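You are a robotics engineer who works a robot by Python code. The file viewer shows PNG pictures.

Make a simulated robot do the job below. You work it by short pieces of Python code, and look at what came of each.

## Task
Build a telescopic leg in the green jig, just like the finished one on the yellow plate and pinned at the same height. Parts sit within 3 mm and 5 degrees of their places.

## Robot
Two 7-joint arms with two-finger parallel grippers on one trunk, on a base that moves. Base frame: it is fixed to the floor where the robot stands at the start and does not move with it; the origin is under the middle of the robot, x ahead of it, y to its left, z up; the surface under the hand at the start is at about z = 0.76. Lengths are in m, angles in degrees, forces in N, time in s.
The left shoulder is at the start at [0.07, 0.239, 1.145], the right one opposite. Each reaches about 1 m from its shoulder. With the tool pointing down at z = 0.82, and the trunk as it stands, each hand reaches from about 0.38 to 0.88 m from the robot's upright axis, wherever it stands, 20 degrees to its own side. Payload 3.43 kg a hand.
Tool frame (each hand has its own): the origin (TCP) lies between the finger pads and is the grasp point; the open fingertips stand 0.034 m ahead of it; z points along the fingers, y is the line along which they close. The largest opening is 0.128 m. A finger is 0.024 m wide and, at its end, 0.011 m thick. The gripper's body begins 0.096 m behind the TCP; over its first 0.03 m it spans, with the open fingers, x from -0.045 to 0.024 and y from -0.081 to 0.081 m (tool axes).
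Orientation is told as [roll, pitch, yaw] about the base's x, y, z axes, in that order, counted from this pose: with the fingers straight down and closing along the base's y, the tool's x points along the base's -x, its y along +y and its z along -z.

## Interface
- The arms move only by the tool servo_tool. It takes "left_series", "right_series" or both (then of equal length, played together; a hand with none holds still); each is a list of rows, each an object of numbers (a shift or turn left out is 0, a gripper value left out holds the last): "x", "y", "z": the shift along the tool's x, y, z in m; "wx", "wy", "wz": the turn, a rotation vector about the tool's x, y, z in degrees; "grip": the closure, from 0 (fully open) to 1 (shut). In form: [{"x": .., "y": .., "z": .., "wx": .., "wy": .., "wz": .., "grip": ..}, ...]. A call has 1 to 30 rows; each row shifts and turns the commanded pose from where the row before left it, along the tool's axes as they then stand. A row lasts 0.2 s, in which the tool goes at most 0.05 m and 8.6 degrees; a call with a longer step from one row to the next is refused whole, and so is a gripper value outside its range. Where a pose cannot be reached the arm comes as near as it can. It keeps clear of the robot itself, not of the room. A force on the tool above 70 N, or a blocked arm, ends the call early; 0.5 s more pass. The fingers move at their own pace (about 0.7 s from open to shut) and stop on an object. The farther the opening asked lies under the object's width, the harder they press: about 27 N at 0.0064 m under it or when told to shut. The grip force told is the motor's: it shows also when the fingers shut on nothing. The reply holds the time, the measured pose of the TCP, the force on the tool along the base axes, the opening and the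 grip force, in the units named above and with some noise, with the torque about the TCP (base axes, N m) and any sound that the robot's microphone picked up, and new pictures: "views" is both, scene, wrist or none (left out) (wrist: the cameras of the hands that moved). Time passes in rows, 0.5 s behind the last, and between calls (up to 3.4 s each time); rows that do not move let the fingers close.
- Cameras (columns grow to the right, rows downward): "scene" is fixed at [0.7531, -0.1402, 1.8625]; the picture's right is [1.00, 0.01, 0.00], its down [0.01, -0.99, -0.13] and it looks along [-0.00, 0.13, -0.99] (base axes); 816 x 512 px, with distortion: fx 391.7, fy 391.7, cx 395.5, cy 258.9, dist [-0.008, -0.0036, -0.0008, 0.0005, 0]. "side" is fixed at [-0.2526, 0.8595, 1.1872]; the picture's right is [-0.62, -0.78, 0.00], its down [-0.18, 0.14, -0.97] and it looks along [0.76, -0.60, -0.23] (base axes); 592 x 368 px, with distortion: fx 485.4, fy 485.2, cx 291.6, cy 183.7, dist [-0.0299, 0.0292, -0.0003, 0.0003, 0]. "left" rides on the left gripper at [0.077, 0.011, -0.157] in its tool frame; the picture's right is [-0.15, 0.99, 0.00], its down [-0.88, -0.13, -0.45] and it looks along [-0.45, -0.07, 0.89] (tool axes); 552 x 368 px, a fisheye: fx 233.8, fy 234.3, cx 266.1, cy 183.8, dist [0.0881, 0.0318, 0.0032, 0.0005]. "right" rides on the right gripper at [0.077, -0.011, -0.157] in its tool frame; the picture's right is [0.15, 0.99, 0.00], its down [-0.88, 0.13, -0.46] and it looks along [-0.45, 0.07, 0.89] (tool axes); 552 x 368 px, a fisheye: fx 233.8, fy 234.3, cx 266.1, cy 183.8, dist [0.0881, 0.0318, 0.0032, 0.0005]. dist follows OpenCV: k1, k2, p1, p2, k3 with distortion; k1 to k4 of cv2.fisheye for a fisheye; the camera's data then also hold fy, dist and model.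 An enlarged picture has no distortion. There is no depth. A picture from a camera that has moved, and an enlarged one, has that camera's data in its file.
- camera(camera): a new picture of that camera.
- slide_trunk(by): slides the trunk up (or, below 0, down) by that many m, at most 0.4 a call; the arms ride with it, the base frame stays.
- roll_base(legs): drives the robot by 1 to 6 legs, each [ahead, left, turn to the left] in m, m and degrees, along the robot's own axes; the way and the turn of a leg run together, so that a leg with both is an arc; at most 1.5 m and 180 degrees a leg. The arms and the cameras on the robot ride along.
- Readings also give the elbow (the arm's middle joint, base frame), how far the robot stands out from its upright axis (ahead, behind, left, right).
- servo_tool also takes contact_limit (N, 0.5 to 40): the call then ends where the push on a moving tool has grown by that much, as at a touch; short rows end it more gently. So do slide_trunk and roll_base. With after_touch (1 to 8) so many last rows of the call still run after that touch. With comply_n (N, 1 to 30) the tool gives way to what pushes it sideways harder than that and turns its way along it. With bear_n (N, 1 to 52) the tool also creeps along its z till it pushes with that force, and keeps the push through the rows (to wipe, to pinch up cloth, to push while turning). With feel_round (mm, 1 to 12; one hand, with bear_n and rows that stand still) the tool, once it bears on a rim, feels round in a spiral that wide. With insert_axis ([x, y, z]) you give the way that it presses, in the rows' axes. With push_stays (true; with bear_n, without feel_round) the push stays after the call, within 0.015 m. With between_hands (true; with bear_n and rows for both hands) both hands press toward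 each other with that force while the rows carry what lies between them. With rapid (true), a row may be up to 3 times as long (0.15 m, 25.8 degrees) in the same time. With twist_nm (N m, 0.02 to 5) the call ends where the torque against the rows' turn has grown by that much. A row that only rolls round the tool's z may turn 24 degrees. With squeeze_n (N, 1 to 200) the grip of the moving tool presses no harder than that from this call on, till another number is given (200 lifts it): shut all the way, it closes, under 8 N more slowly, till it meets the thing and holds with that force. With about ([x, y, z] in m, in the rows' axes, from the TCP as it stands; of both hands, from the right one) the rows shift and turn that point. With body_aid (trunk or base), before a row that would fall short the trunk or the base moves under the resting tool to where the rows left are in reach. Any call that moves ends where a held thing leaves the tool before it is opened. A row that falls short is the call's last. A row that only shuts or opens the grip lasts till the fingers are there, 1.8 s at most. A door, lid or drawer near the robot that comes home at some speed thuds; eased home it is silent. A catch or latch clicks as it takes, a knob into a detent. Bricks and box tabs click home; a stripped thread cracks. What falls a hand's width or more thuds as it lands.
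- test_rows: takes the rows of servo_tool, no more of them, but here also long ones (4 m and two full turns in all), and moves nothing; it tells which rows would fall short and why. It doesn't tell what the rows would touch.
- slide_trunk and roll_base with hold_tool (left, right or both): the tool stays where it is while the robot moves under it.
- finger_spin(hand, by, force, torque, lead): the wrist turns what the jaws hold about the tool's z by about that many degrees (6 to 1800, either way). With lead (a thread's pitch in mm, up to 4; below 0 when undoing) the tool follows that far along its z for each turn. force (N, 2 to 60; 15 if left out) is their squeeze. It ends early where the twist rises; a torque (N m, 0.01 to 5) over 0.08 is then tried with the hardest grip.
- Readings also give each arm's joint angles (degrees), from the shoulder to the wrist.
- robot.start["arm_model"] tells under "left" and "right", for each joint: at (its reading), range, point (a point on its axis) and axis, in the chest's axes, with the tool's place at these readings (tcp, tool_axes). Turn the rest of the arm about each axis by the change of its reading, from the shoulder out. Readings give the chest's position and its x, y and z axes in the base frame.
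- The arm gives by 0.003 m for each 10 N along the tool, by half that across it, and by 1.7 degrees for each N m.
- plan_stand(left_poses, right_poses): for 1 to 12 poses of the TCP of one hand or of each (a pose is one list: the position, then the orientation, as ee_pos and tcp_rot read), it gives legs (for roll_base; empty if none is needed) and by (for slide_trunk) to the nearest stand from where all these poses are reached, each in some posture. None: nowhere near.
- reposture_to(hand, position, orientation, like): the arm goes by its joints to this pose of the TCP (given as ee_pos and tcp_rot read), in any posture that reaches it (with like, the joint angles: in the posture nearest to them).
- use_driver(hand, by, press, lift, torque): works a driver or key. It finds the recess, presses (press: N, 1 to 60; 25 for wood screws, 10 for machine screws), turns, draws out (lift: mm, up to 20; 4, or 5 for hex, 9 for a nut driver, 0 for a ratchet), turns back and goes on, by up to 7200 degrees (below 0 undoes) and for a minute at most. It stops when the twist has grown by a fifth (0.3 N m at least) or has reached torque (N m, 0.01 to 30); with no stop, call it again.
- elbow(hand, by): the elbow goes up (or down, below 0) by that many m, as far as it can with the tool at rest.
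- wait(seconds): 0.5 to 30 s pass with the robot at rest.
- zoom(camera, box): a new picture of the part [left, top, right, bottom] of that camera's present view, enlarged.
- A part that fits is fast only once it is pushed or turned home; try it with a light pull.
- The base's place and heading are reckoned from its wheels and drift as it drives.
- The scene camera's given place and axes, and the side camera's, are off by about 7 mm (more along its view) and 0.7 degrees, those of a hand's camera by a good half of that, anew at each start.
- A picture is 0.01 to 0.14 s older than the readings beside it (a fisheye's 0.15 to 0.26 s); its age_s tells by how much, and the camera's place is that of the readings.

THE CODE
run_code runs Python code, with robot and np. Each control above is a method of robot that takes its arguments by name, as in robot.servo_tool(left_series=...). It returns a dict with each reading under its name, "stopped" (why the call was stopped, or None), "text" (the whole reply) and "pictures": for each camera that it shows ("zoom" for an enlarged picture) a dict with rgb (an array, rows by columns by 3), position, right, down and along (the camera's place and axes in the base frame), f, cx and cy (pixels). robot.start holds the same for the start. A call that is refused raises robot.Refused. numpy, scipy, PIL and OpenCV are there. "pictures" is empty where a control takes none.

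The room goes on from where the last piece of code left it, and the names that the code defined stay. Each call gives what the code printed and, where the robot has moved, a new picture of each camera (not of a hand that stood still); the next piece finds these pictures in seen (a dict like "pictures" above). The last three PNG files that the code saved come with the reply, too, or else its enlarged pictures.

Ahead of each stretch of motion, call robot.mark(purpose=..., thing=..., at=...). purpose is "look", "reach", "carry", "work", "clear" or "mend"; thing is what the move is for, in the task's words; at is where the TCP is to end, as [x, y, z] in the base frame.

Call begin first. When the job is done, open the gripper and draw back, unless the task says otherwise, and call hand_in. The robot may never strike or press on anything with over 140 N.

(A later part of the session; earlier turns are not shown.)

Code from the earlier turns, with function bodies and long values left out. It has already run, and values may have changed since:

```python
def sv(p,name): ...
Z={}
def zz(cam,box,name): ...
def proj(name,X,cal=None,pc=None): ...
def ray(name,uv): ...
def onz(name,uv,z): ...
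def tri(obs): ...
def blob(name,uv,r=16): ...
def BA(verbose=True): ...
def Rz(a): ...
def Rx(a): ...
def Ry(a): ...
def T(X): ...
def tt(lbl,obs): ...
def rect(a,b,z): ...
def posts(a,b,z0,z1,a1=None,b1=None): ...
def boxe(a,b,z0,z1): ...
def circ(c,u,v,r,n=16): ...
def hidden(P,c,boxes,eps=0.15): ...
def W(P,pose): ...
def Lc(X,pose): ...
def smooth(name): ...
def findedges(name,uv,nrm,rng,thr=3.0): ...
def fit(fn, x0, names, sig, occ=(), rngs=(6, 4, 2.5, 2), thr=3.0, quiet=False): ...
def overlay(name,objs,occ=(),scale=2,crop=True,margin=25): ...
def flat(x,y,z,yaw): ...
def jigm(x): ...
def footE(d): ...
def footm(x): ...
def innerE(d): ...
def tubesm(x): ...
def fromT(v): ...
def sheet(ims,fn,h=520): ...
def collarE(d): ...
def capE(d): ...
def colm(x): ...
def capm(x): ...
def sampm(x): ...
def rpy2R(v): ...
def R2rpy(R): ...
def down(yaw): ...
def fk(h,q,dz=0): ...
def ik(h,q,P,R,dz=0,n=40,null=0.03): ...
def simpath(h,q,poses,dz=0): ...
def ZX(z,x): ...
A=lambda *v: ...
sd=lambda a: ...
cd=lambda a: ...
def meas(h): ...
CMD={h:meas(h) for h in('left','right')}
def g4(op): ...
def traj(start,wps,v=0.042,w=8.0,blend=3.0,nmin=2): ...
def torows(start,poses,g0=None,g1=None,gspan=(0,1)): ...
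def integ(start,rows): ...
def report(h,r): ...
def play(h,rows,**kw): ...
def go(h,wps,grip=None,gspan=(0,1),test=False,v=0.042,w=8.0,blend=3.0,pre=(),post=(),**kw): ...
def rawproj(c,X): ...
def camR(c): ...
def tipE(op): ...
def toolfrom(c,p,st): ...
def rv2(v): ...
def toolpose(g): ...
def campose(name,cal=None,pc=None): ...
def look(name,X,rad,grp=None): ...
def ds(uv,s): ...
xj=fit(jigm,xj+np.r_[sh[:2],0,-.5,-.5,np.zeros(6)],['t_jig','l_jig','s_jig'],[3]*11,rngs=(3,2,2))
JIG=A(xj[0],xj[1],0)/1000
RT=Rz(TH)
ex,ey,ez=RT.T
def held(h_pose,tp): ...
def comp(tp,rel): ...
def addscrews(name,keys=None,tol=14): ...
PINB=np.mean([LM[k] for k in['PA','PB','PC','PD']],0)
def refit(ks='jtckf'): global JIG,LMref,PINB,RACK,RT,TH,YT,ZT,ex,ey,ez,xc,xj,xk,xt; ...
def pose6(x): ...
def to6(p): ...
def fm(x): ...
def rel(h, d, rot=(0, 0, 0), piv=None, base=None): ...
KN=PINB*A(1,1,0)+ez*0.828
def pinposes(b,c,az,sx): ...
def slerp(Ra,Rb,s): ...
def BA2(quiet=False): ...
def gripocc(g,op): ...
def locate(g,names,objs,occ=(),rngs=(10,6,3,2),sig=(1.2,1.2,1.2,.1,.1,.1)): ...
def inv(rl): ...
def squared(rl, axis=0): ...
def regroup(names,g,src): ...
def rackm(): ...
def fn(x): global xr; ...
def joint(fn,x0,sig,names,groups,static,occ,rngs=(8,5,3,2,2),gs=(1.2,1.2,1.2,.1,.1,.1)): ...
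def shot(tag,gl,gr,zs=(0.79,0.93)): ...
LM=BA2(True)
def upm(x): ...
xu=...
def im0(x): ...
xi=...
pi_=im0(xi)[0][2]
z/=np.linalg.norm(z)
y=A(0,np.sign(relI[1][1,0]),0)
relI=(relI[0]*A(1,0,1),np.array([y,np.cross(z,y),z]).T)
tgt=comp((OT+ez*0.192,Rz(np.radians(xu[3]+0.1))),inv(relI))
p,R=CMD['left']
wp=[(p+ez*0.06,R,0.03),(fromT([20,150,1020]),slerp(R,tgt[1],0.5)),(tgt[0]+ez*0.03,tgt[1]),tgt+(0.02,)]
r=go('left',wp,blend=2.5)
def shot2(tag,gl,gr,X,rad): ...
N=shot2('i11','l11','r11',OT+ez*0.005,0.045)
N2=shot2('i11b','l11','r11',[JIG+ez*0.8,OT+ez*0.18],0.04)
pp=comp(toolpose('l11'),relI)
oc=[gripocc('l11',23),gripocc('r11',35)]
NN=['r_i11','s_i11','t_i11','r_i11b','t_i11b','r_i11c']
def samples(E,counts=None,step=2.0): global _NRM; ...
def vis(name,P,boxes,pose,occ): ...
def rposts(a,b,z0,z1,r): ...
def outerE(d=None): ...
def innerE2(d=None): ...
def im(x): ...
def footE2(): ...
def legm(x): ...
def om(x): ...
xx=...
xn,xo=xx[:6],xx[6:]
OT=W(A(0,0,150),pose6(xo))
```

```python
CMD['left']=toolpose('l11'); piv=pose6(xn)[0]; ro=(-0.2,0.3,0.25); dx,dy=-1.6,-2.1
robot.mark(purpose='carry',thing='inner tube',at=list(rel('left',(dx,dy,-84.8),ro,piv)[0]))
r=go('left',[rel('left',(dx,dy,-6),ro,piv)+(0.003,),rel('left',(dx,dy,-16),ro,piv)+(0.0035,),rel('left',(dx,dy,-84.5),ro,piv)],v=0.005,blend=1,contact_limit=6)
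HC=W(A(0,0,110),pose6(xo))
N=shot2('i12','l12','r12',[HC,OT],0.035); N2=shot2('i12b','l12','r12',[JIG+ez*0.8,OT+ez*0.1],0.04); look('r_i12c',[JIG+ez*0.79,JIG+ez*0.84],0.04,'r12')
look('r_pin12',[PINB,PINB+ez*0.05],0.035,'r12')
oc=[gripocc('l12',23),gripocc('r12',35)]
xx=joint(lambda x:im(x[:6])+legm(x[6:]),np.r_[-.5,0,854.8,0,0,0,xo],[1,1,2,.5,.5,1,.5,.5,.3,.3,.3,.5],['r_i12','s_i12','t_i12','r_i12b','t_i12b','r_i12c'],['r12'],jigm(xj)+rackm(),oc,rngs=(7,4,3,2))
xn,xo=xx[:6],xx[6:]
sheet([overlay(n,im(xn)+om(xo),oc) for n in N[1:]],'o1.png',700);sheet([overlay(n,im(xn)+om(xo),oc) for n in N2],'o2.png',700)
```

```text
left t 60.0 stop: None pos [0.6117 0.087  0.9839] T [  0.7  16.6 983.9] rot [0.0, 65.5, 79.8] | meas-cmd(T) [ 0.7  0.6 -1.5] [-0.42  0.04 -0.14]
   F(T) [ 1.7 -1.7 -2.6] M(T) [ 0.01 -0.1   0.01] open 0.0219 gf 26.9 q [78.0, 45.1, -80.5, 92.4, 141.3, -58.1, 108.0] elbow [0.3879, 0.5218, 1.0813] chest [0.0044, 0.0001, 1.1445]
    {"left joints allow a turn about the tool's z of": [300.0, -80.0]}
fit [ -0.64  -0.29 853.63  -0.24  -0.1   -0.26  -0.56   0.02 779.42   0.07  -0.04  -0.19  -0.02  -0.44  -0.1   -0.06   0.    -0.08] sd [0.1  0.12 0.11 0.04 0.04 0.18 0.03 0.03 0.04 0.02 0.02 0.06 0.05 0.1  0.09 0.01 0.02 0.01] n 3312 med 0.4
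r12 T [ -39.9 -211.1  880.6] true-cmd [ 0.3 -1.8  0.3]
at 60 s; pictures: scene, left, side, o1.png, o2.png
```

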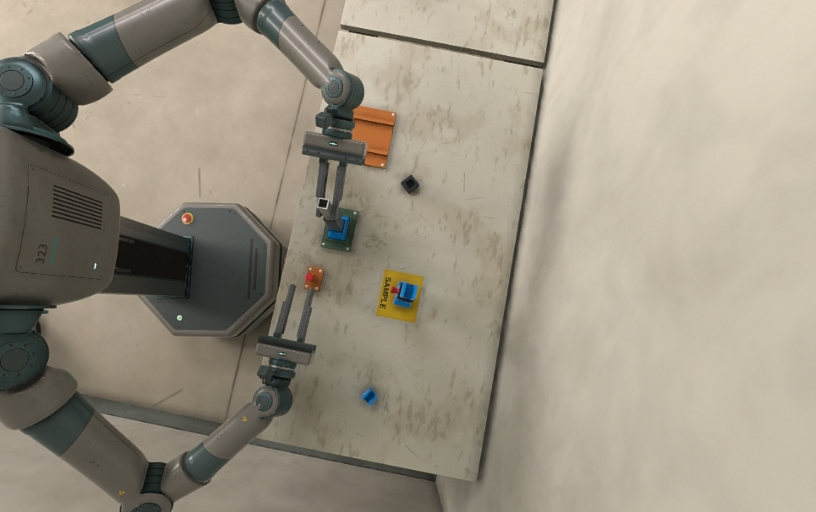

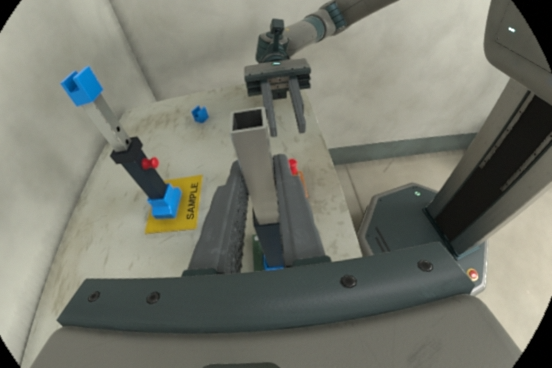

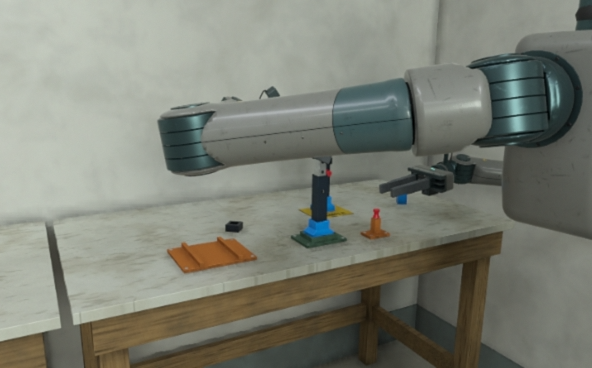

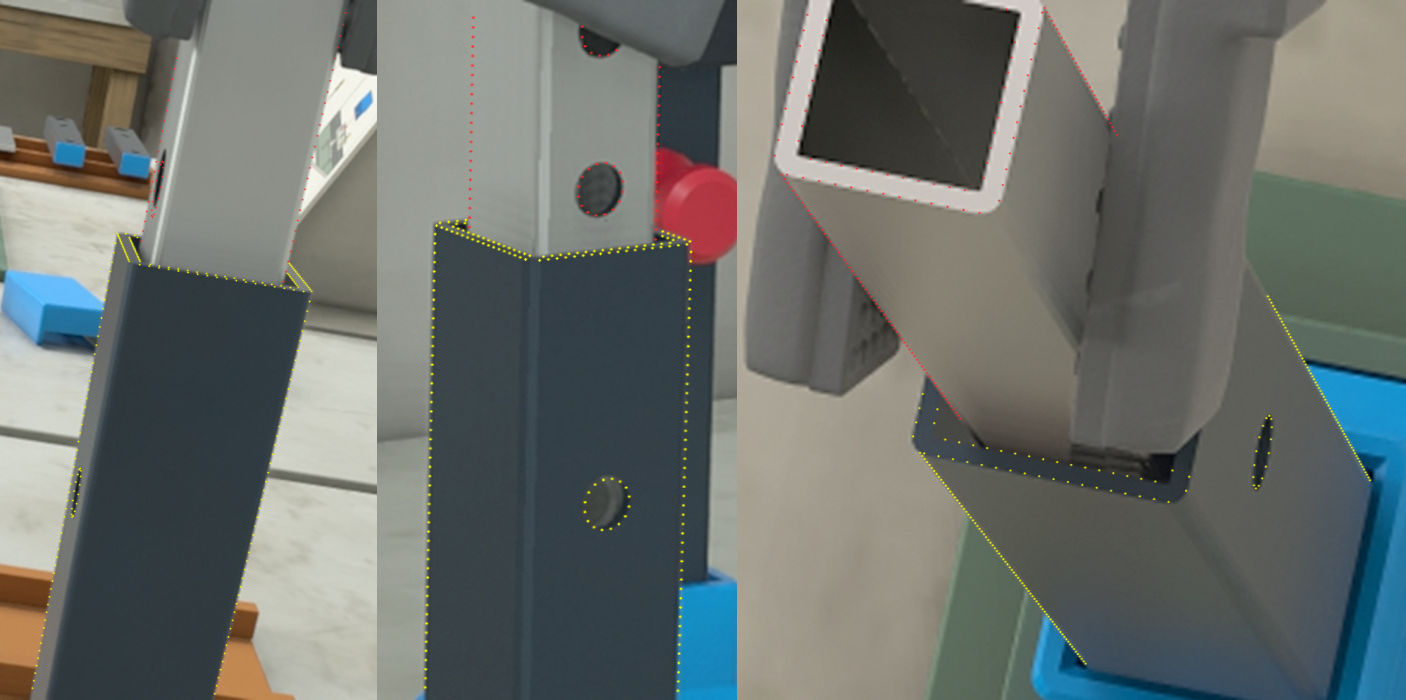

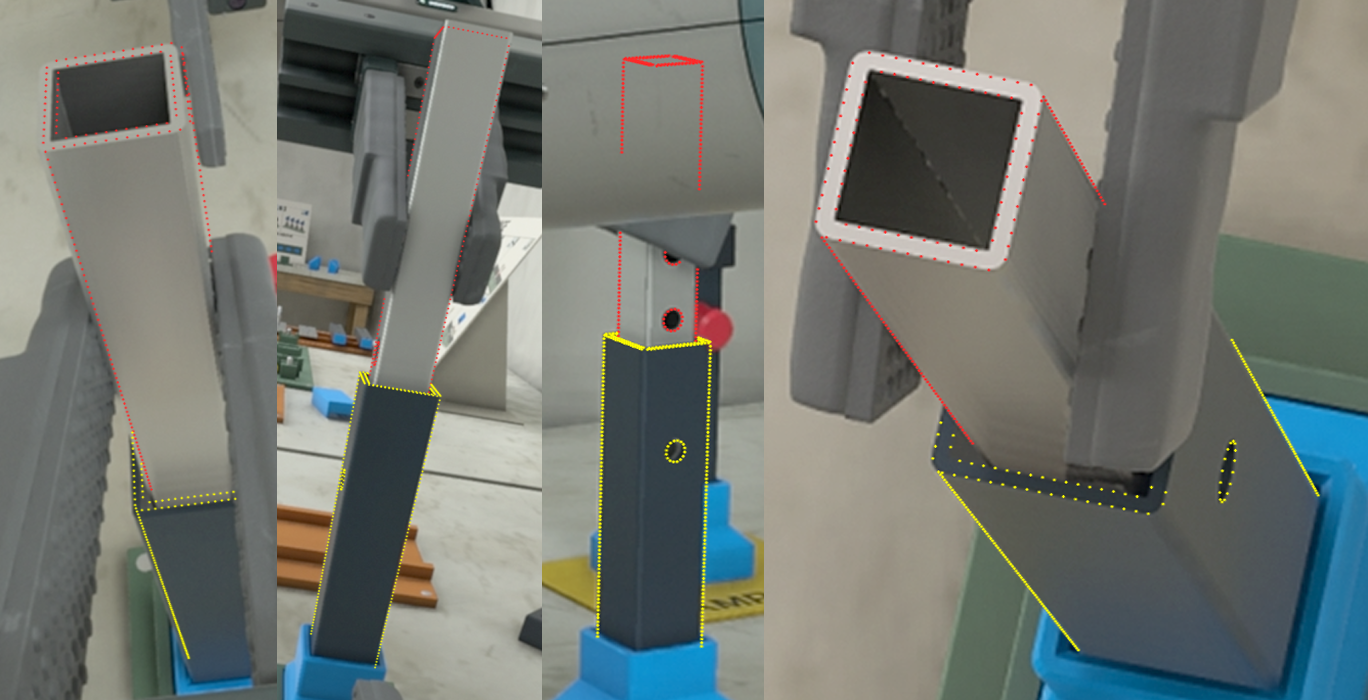

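```python
def mer(r0,z0,r1,z1):
    return [(A(r0*np.cos(t),r0*np.sin(t),z0),A(r1*np.cos(t),r1*np.sin(t),z1),A(np.cos(t),np.sin(t),0)) for t in np.radians(7.5*np.arange(48))]
def pinE(d,shaft=None):
    rt,r,rw,z1,z2,z3,z4,z5,L=d
    E=circ([0,0,0],[1,0,0],[0,1,0],rt,24)+circ([0,0,-L],[1,0,0],[0,1,0],r,24)+circ([0,0,-z1],[1,0,0],[0,1,0],r,24)+circ([0,0,-z2],[1,0,0],[0,1,0],r,24)+mer(r,-z1,r,-z2)+mer(rw,-z3,rw,-z4)+mer(r,-z5,r,-L)
    B=[(r*.92,r*.38,-z2,-z1),(r*.38,r*.92,-z2,-z1),(r*.71,r*.71,-z2,-z1),(r*.92,r*.38,-L,-z5),(r*.38,r*.92,-L,-z5),(r*.71,r*.71,-L,-z5),(rw*.75,rw*.75,-L,0)]
    if shaft is not None:
        rs,L1,L2,r2=shaft; E+=mer(rs,-L,rs,-L1)+mer(rs,-L1,r2,-L2)+circ([0,0,-L2],[1,0,0],[0,1,0],r2,12); B+=[(rs*.75,rs*.75,-L1,-L),(r2*.75,r2*.75,-L2,-L)]
    return E,B
look('s_pin12',KN,0.035);look('t_pin12',KN,0.035);look('r_pin12b',KN-ez*0.007,0.022,'r12')
def pm0(x): return [pinE(x[5:])+(pose6(np.r_[x[:5],0]),)]
xp=fit(pm0,np.r_[T(LM['KT']),0,0,7,9,6.5,2,6,10,15,19,22],['s_pin12','t_pin12','r_pin12b','r_pin12','r_pin5','r_pin4'],[1,1,1,2,2]+[1]*9,rngs=(6,4,3,2))
sheet([overlay(n,pm0(xp),scale=3,margin=12) for n in['s_pin12','t_pin12','r_pin12b','r_pin5']],'o1.png',600)
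```

```text
fit [ -39.77 -150.4   831.49    0.07    0.04    6.95    8.94    6.46    2.02    5.97   10.     15.     19.     22.08] sd [0.02 0.02 0.02 0.1  0.09 0.02 0.01 0.04 0.04 0.07 1.   1.   1.   0.05] n 501 med 0.35
at 60 s; pictures: o1.png
```

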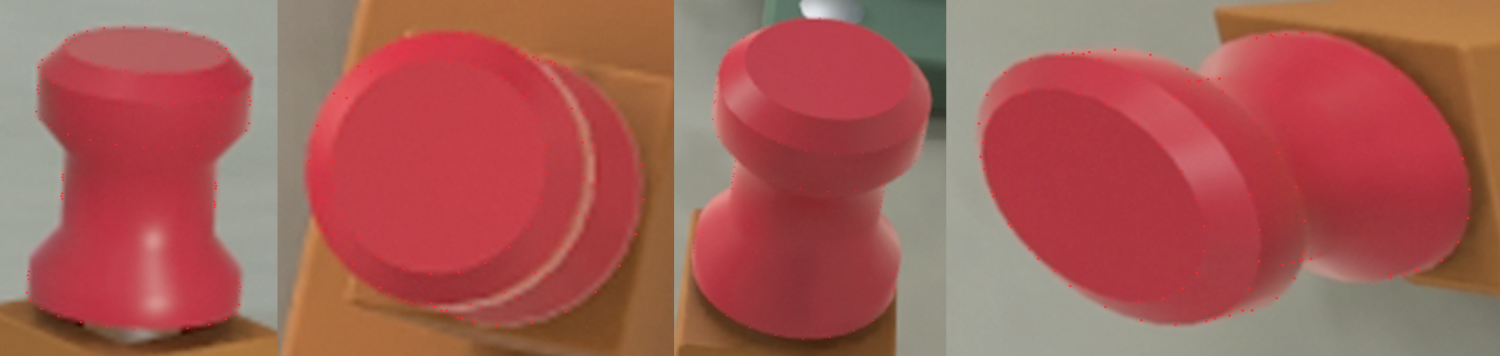

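```python
Rpp,Rpf=pinposes(86,25,90,1)
KC=fromT(xp[:3])-ez*0.011
PGp=KC-Rpp@A(-0.0026,0,0.024)
CMD['right']=toolpose('r12')
robot.mark(purpose='reach',thing='pin',at=list(PGp))
r=go('right',[(PGp-Rpp[:,2]*0.025+ez*0.004,Rpp),(PGp,Rpp,0.012)],v=0.02,blend=2,grip=g4(0.03))
look('r_pin13',[PINB,PINB+ez*0.05],0.035,'r13');look('r_pin13b',KC,0.025,'r13');look('s_pin13',KC,0.04);look('t_pin13',KC,0.04);look('r_leg13',[JIG+ez*0.8,JIG+ez*0.93],0.04,'r13')
locate('r13',['r_pin13','r_pin13b','r_leg13'],pm0(xp)+legm(xo),[gripocc('r13',30)],rngs=(12,8,5,3,2))
print('knob in tool',Lc(KC,toolpose('r13')))
ob=pm0(xp)+[tipE(31)+(toolpose('r13'),)]
sheet([overlay(n,ob,crop=False) for n in['r_pin13b','s_pin13']],'o1.png',700);sheet([overlay(n,ob) for n in['t_pin13']],'o2.png',600)
```

```text
right t 61.8 stop: None pos [ 0.5379 -0.0912  0.8251] T [ -40.1 -171.9  825.1] rot [1.0, 86.1, -99.3] | meas-cmd(T) [-0.3  2.2  0.3] [ 0.1  -0.07 -0.01]
   F(T) [-0.8 -0.5 -0.6] M(T) [ 0.   -0.02  0.01] open 0.0291 gf 0.1 q [22.7, 43.8, -41.8, 104.4, -50.9, 40.5, -82.9] elbow [0.2186, -0.5194, 0.8542] chest [0.0045, 0.0003, 1.1446]
    {"right joints allow a turn about the tool's z of": [340.0, -100.0]}
fit [-0.47 -1.04 -0.42  0.06  0.02 -0.03] sd [0.03 0.1  0.06 0.02 0.03 0.01] n 634 med 0.32
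r13 T [ -40.3 -173.9  824.7] true-cmd [-0.5  0.3 -0. ]
knob in tool [-2.5943  0.5121 23.7306]
at 62 s; pictures: scene, right, side, o1.png, o2.png
```

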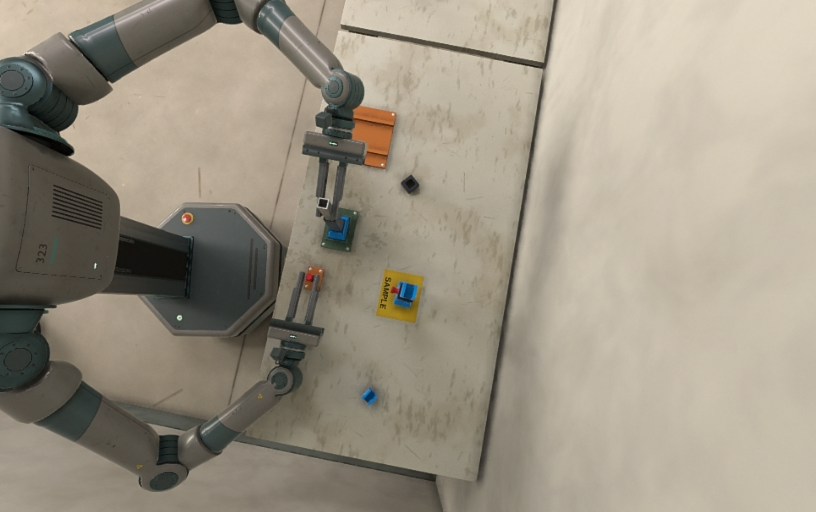

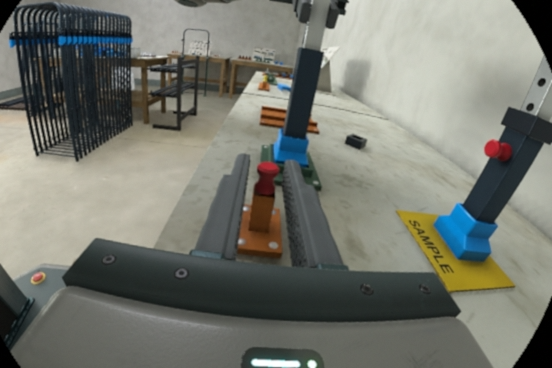

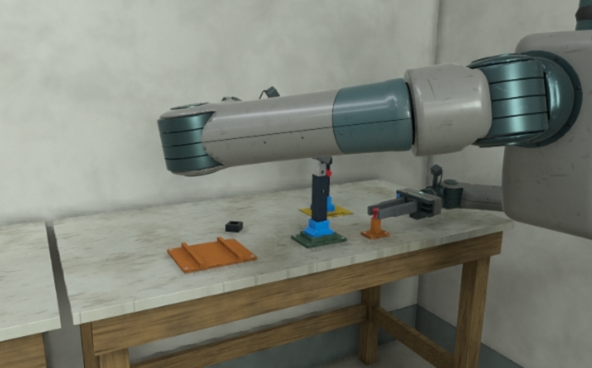

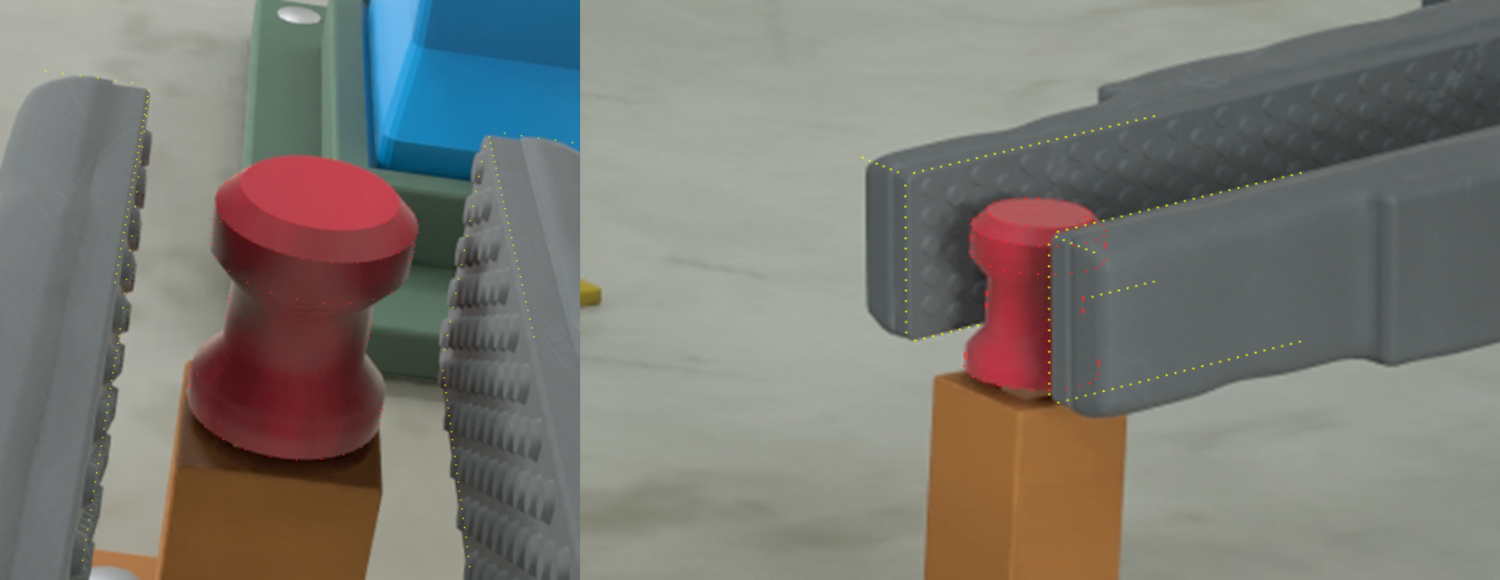

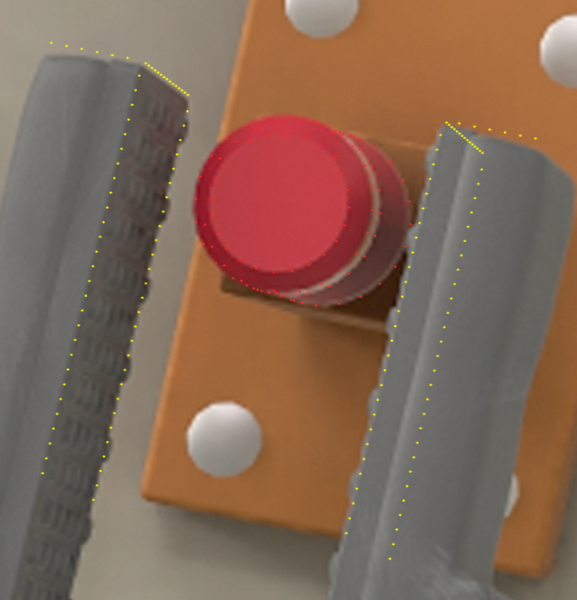

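```python
r=play('right',[{'grip':1.0}])
assert 0.014<r['right_opening']<0.02
look('r_pin13c',KC,0.025,'r13');look('s_pin13c',KC,0.04);look('t_pin13c',KC,0.04)
SH=[3.7,60,64,2]
def pm1(x): return [pinE(xp[5:])+(pose6(np.r_[x[:5],0]),)]
xq=fit(pm1,xp[:5],['r_pin13c','s_pin13c','t_pin13c'],[1,1,1,1,1],occ=[gripocc('r13',18.5)],rngs=(6,4,3,2))
relP=held(pm1(xq)[0][2],toolpose('r13'));print(relP)
relP0=held((fromT(xp[:3]),RT),toolpose('r13'))
u=relP0[1][:,2]*A(1,0,1);u/=np.linalg.norm(u); relP=(relP[0]*A(1,0,1),np.array([A(0,1,0),np.cross(u,A(0,1,0)),u]).T)
HC=W(A(0,0,110),pose6(xo)); hx=pose6(xo)[1][:,0]
d2=ey*cd(25)-ez*sd(25); Rpin=np.array([np.cross(d2,-ex),d2,-ex]).T
tgt=comp((HC-ex*(0.015+0.009+0.064),Rpin),inv(relP))
CMD['right']=toolpose('r13'); p,R=CMD['right']
wp=[(p+ez*0.02,R,0.008),(p+ez*0.068,R,0.014),(tgt[0]-ex*0.008-ey*0.045,tgt[1]),tgt+(0.025,)]
go('right',wp,test=True,blend=1.5)
sheet([overlay(n,pm1(xq),crop=False) for n in['r_pin13c','s_pin13c']],'o1.png',600)
```

```text
right t 62.4 stop: None pos [ 0.5379 -0.0912  0.8251] T [ -40.1 -171.9  825.1] rot [0.0, 86.0, -100.2] | meas-cmd(T) [-0.3  2.2  0.3] [0.   0.   0.09]
   F(T) [-0.5  0.4  0.1] M(T) [0.02 0.05 0.01] open 0.0167 gf 27.6 q [22.7, 43.9, -41.8, 104.4, -50.9, 40.5, -82.8] elbow [0.2163, -0.5208, 0.8529] chest [0.0045, 0.0003, 1.1446]
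    {'left_mean force': [0.77, -0.24, -2.14], 'right_mean force': [-0.15, 0.04, 0.09], "right joints allow a turn about the tool's z of": [340.0, -100.0]}
fit [ -40.54 -150.38  831.55    0.13   -0.81] sd [0.02 0.03 0.02 0.12 0.13] n 188 med 0.27
(array([ 0.0084, -0.0002,  0.023 ]), array([[ 0.0119,  0.0712,  0.9974],
       [ 0.9999, -0.    , -0.012 ],
       [-0.0008,  0.9975, -0.0712]]))
21 rows: every row is in reach
at 62 s; pictures: scene, right, side, o1.png
```

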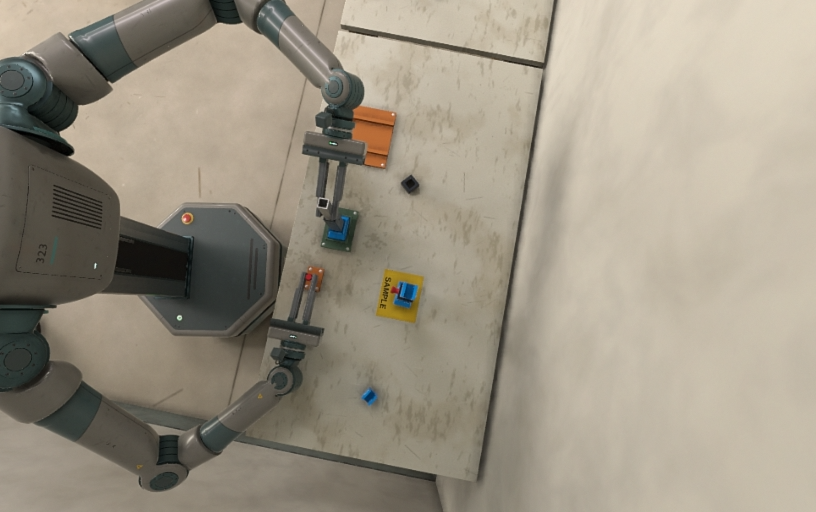

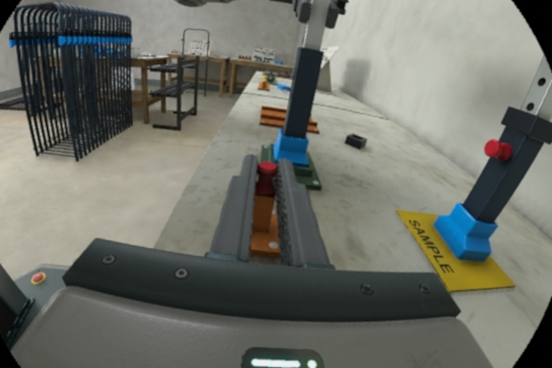

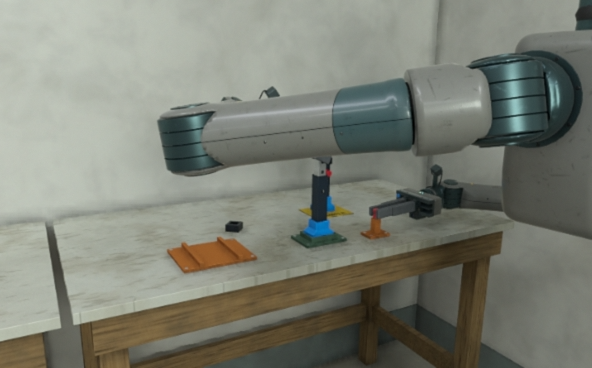

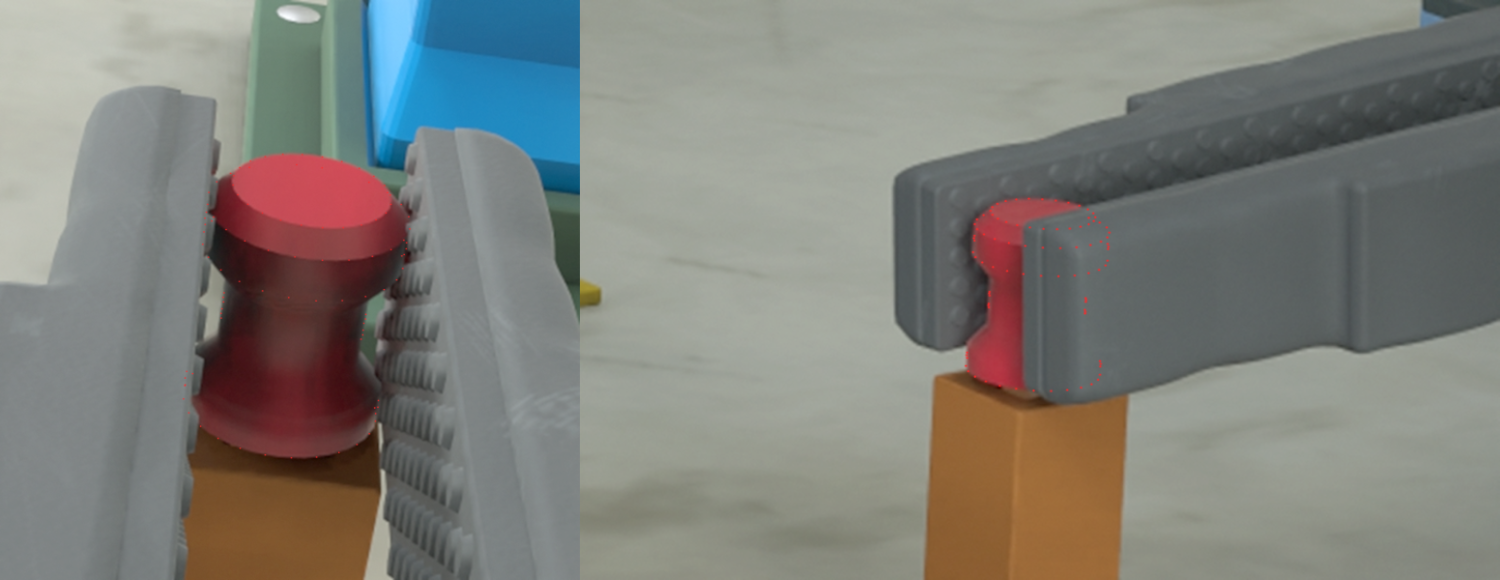

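```python
robot.mark(purpose='carry',thing='pin',at=list(tgt[0]+ex*0.051))
r=go('right',wp,blend=1.5)
N=shot2('p14','l14','r14',[HC-ex*0.07,HC],0.025); look('r_p14b',[JIG+ez*0.78,JIG+ez*1.0],0.04,'r14');look('s_p14b',[HC,OT+ez*0.01],0.03);look('t_p14b',[JIG+ez*0.8,OT+ez*0.1],0.04)
def pinpose(x):  # x: tip point (table mm), turn about ey, ez
    R=RT@rv2(np.radians([0,x[3],x[4]]))@Ry(-np.pi/2); return (fromT(x[:3])+R[:,2]*SH[2]/1000,R)
def pm(x): return [pinE(xp[5:],SH)+(pinpose(x),)]
pp=comp(toolpose('r14'),relP); xq=np.r_[T(W(A(0,0,-64),pp)),0,0];print(xq)
sheet([overlay(n,im(xn)+pm(xq)+om(xo),crop=False) for n in['r_p14','r_p14b']],'o1.png',750)
sheet([overlay(n,om(xo)+pm(xq),crop=False) for n in['s_p14']],'o2.png',746)
sheet([overlay(n,om(xo)+pm(xq),crop=False) for n in['t_p14','l_p14']],'o3.png',600)
```

```text
right t 67.2 stop: None pos [0.5264 0.0657 0.9008] T [-79.4 -19.6 900.8] rot [64.9, -1.6, -14.2] | meas-cmd(T) [2.4 1.8 1.4] [-0.15  0.08 -0.33]
   F(T) [ 0.5 -0.  -0.3] M(T) [0.01 0.03 0.  ] open 0.0167 gf 26.8 q [46.4, 32.0, -59.3, 122.6, -119.5, 46.2, -92.2] elbow [0.3573, -0.4407, 0.8972] chest [0.0045, 0.0003, 1.1453]
    {"right joints allow a turn about the tool's z of": [270.0, -140.0]}
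[-22.5705   1.0516 889.6076   0.       0.    ]
at 67 s; pictures: scene, right, side, o1.png, o2.png, o3.png
```

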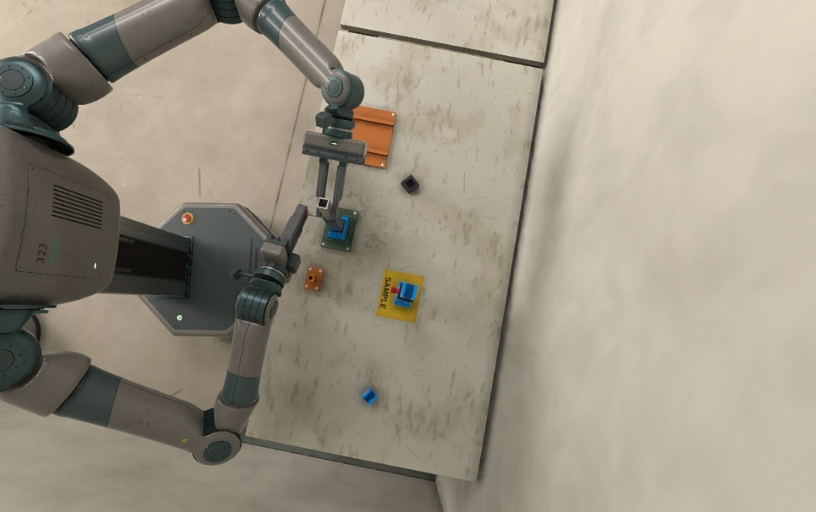

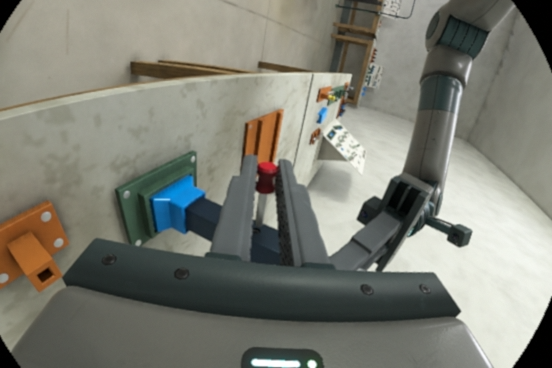

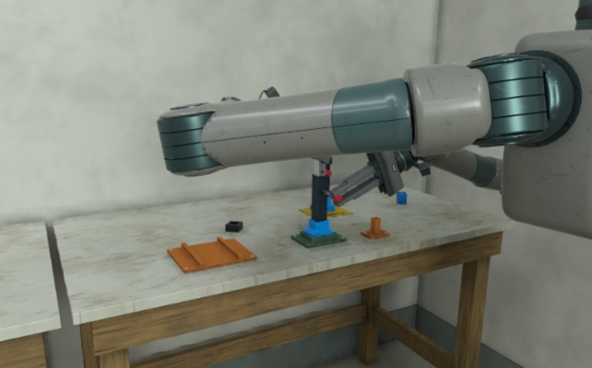

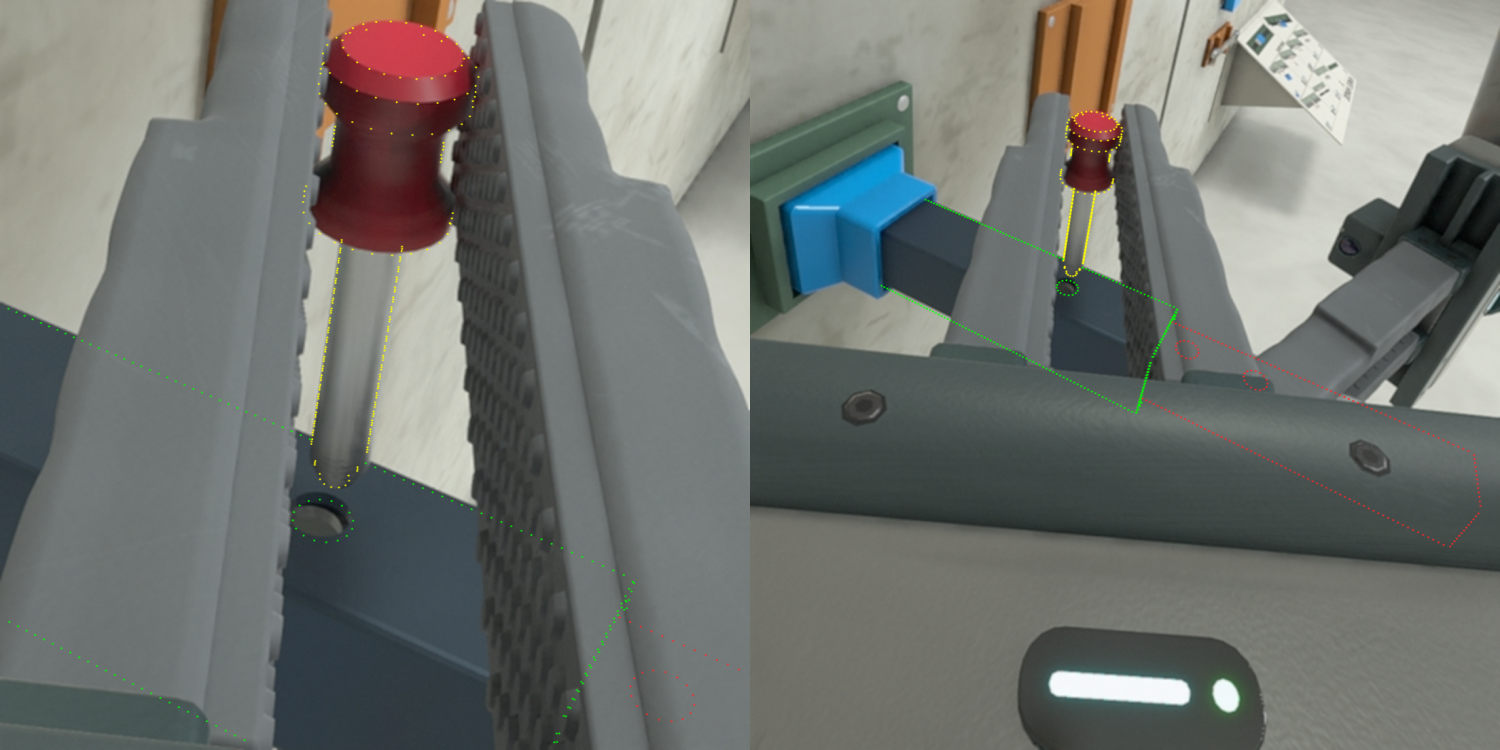

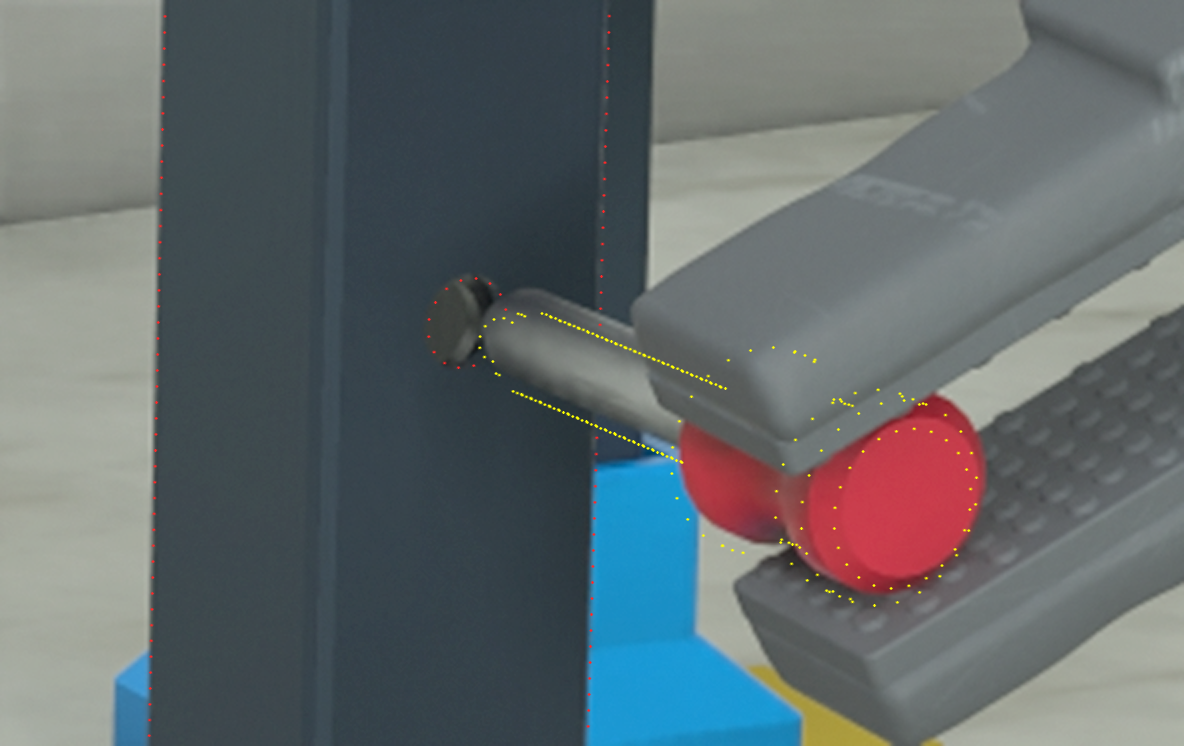

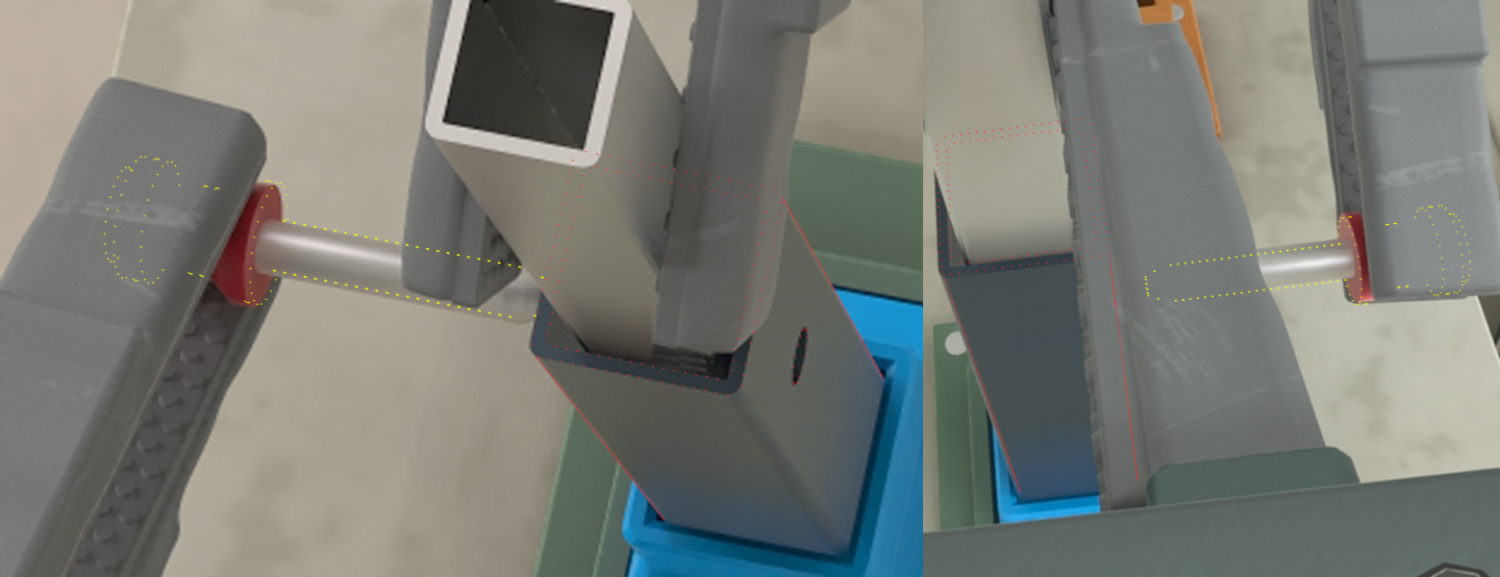

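```python
oc=[gripocc('l14',23),gripocc('r14',18.5)]
look('r_p14c',HC-ex*0.02,0.018,'r14');look('r_p14d',JIG+ez*0.79,0.06,'r14')
def fn(x):
    global SH; SH=list(x[17:21]); return pm(x[:5])+im(x[5:11])+legm(x[11:17])
NN=['r_p14','r_p14c','r_p14d','s_p14','t_p14','s_p14b','t_p14b']
xx=joint(fn,np.r_[-22.6,0.2,891.2,-0.7,-0.3,xn,xo,3.75,60,64,2],[2,2,2,1,1]+[.5,.5,2,.3,.3,.5]+[.5,.5,.3,.2,.2,.5]+[.3,1,1,.5],NN,['r14'],jigm(xj),oc,rngs=(7,5,3,2,2))
xq,xn,xo=xx[:5],xx[5:11],xx[11:17];SH=list(xx[17:])
HC=W(A(0,0,110),pose6(xo)); print('outer hole',T(W(A(-15,0,110),pose6(xo))),T(W(A(15,0,110),pose6(xo))),'inner hole',T(W(A(0,0,35),pose6(xn))),'tip',xq)
sheet([overlay(n,im(xn)+pm(xq)+om(xo),oc,crop=False) for n in['r_p14','r_p14c']],'o1.png',750)
sheet([overlay(n,im(xn)+pm(xq)+om(xo),oc) for n in['s_p14','s_p14b']],'o2.png',746)
sheet([overlay(n,om(xo)+pm(xq),oc) for n in['t_p14']],'o3.png',600)
```

```text
fit [-21.21   0.28 891.11  -0.47  -0.22  -1.4    0.87 853.4   -0.12   0.08  -0.37  -0.69   0.24 779.33   0.1   -0.02  -0.08   3.98  61.29  65.82   1.67  -1.01
  -1.2    1.26   0.18  -0.06  -0.02] sd [0.11 0.03 0.03 0.04 0.05 0.29 0.25 0.1  0.08 0.09 0.23 0.03 0.03 0.03 0.02 0.02 0.07 0.01 0.27 0.11 0.08 0.08 0.1  0.04 0.02 0.02 0.04] n 2407 med 0.39
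r14 T [-80.6 -21.2 900.9] true-cmd [1.2 0.2 1.5]
outer hole [-15.7194   0.0666 889.3263] [ 14.2805   0.0248 889.3346] inner hole [ -1.3455   0.9418 888.3967] tip [-21.2142   0.2783 891.1084  -0.4669  -0.2155]
at 67 s; pictures: o1.png, o2.png, o3.png
```

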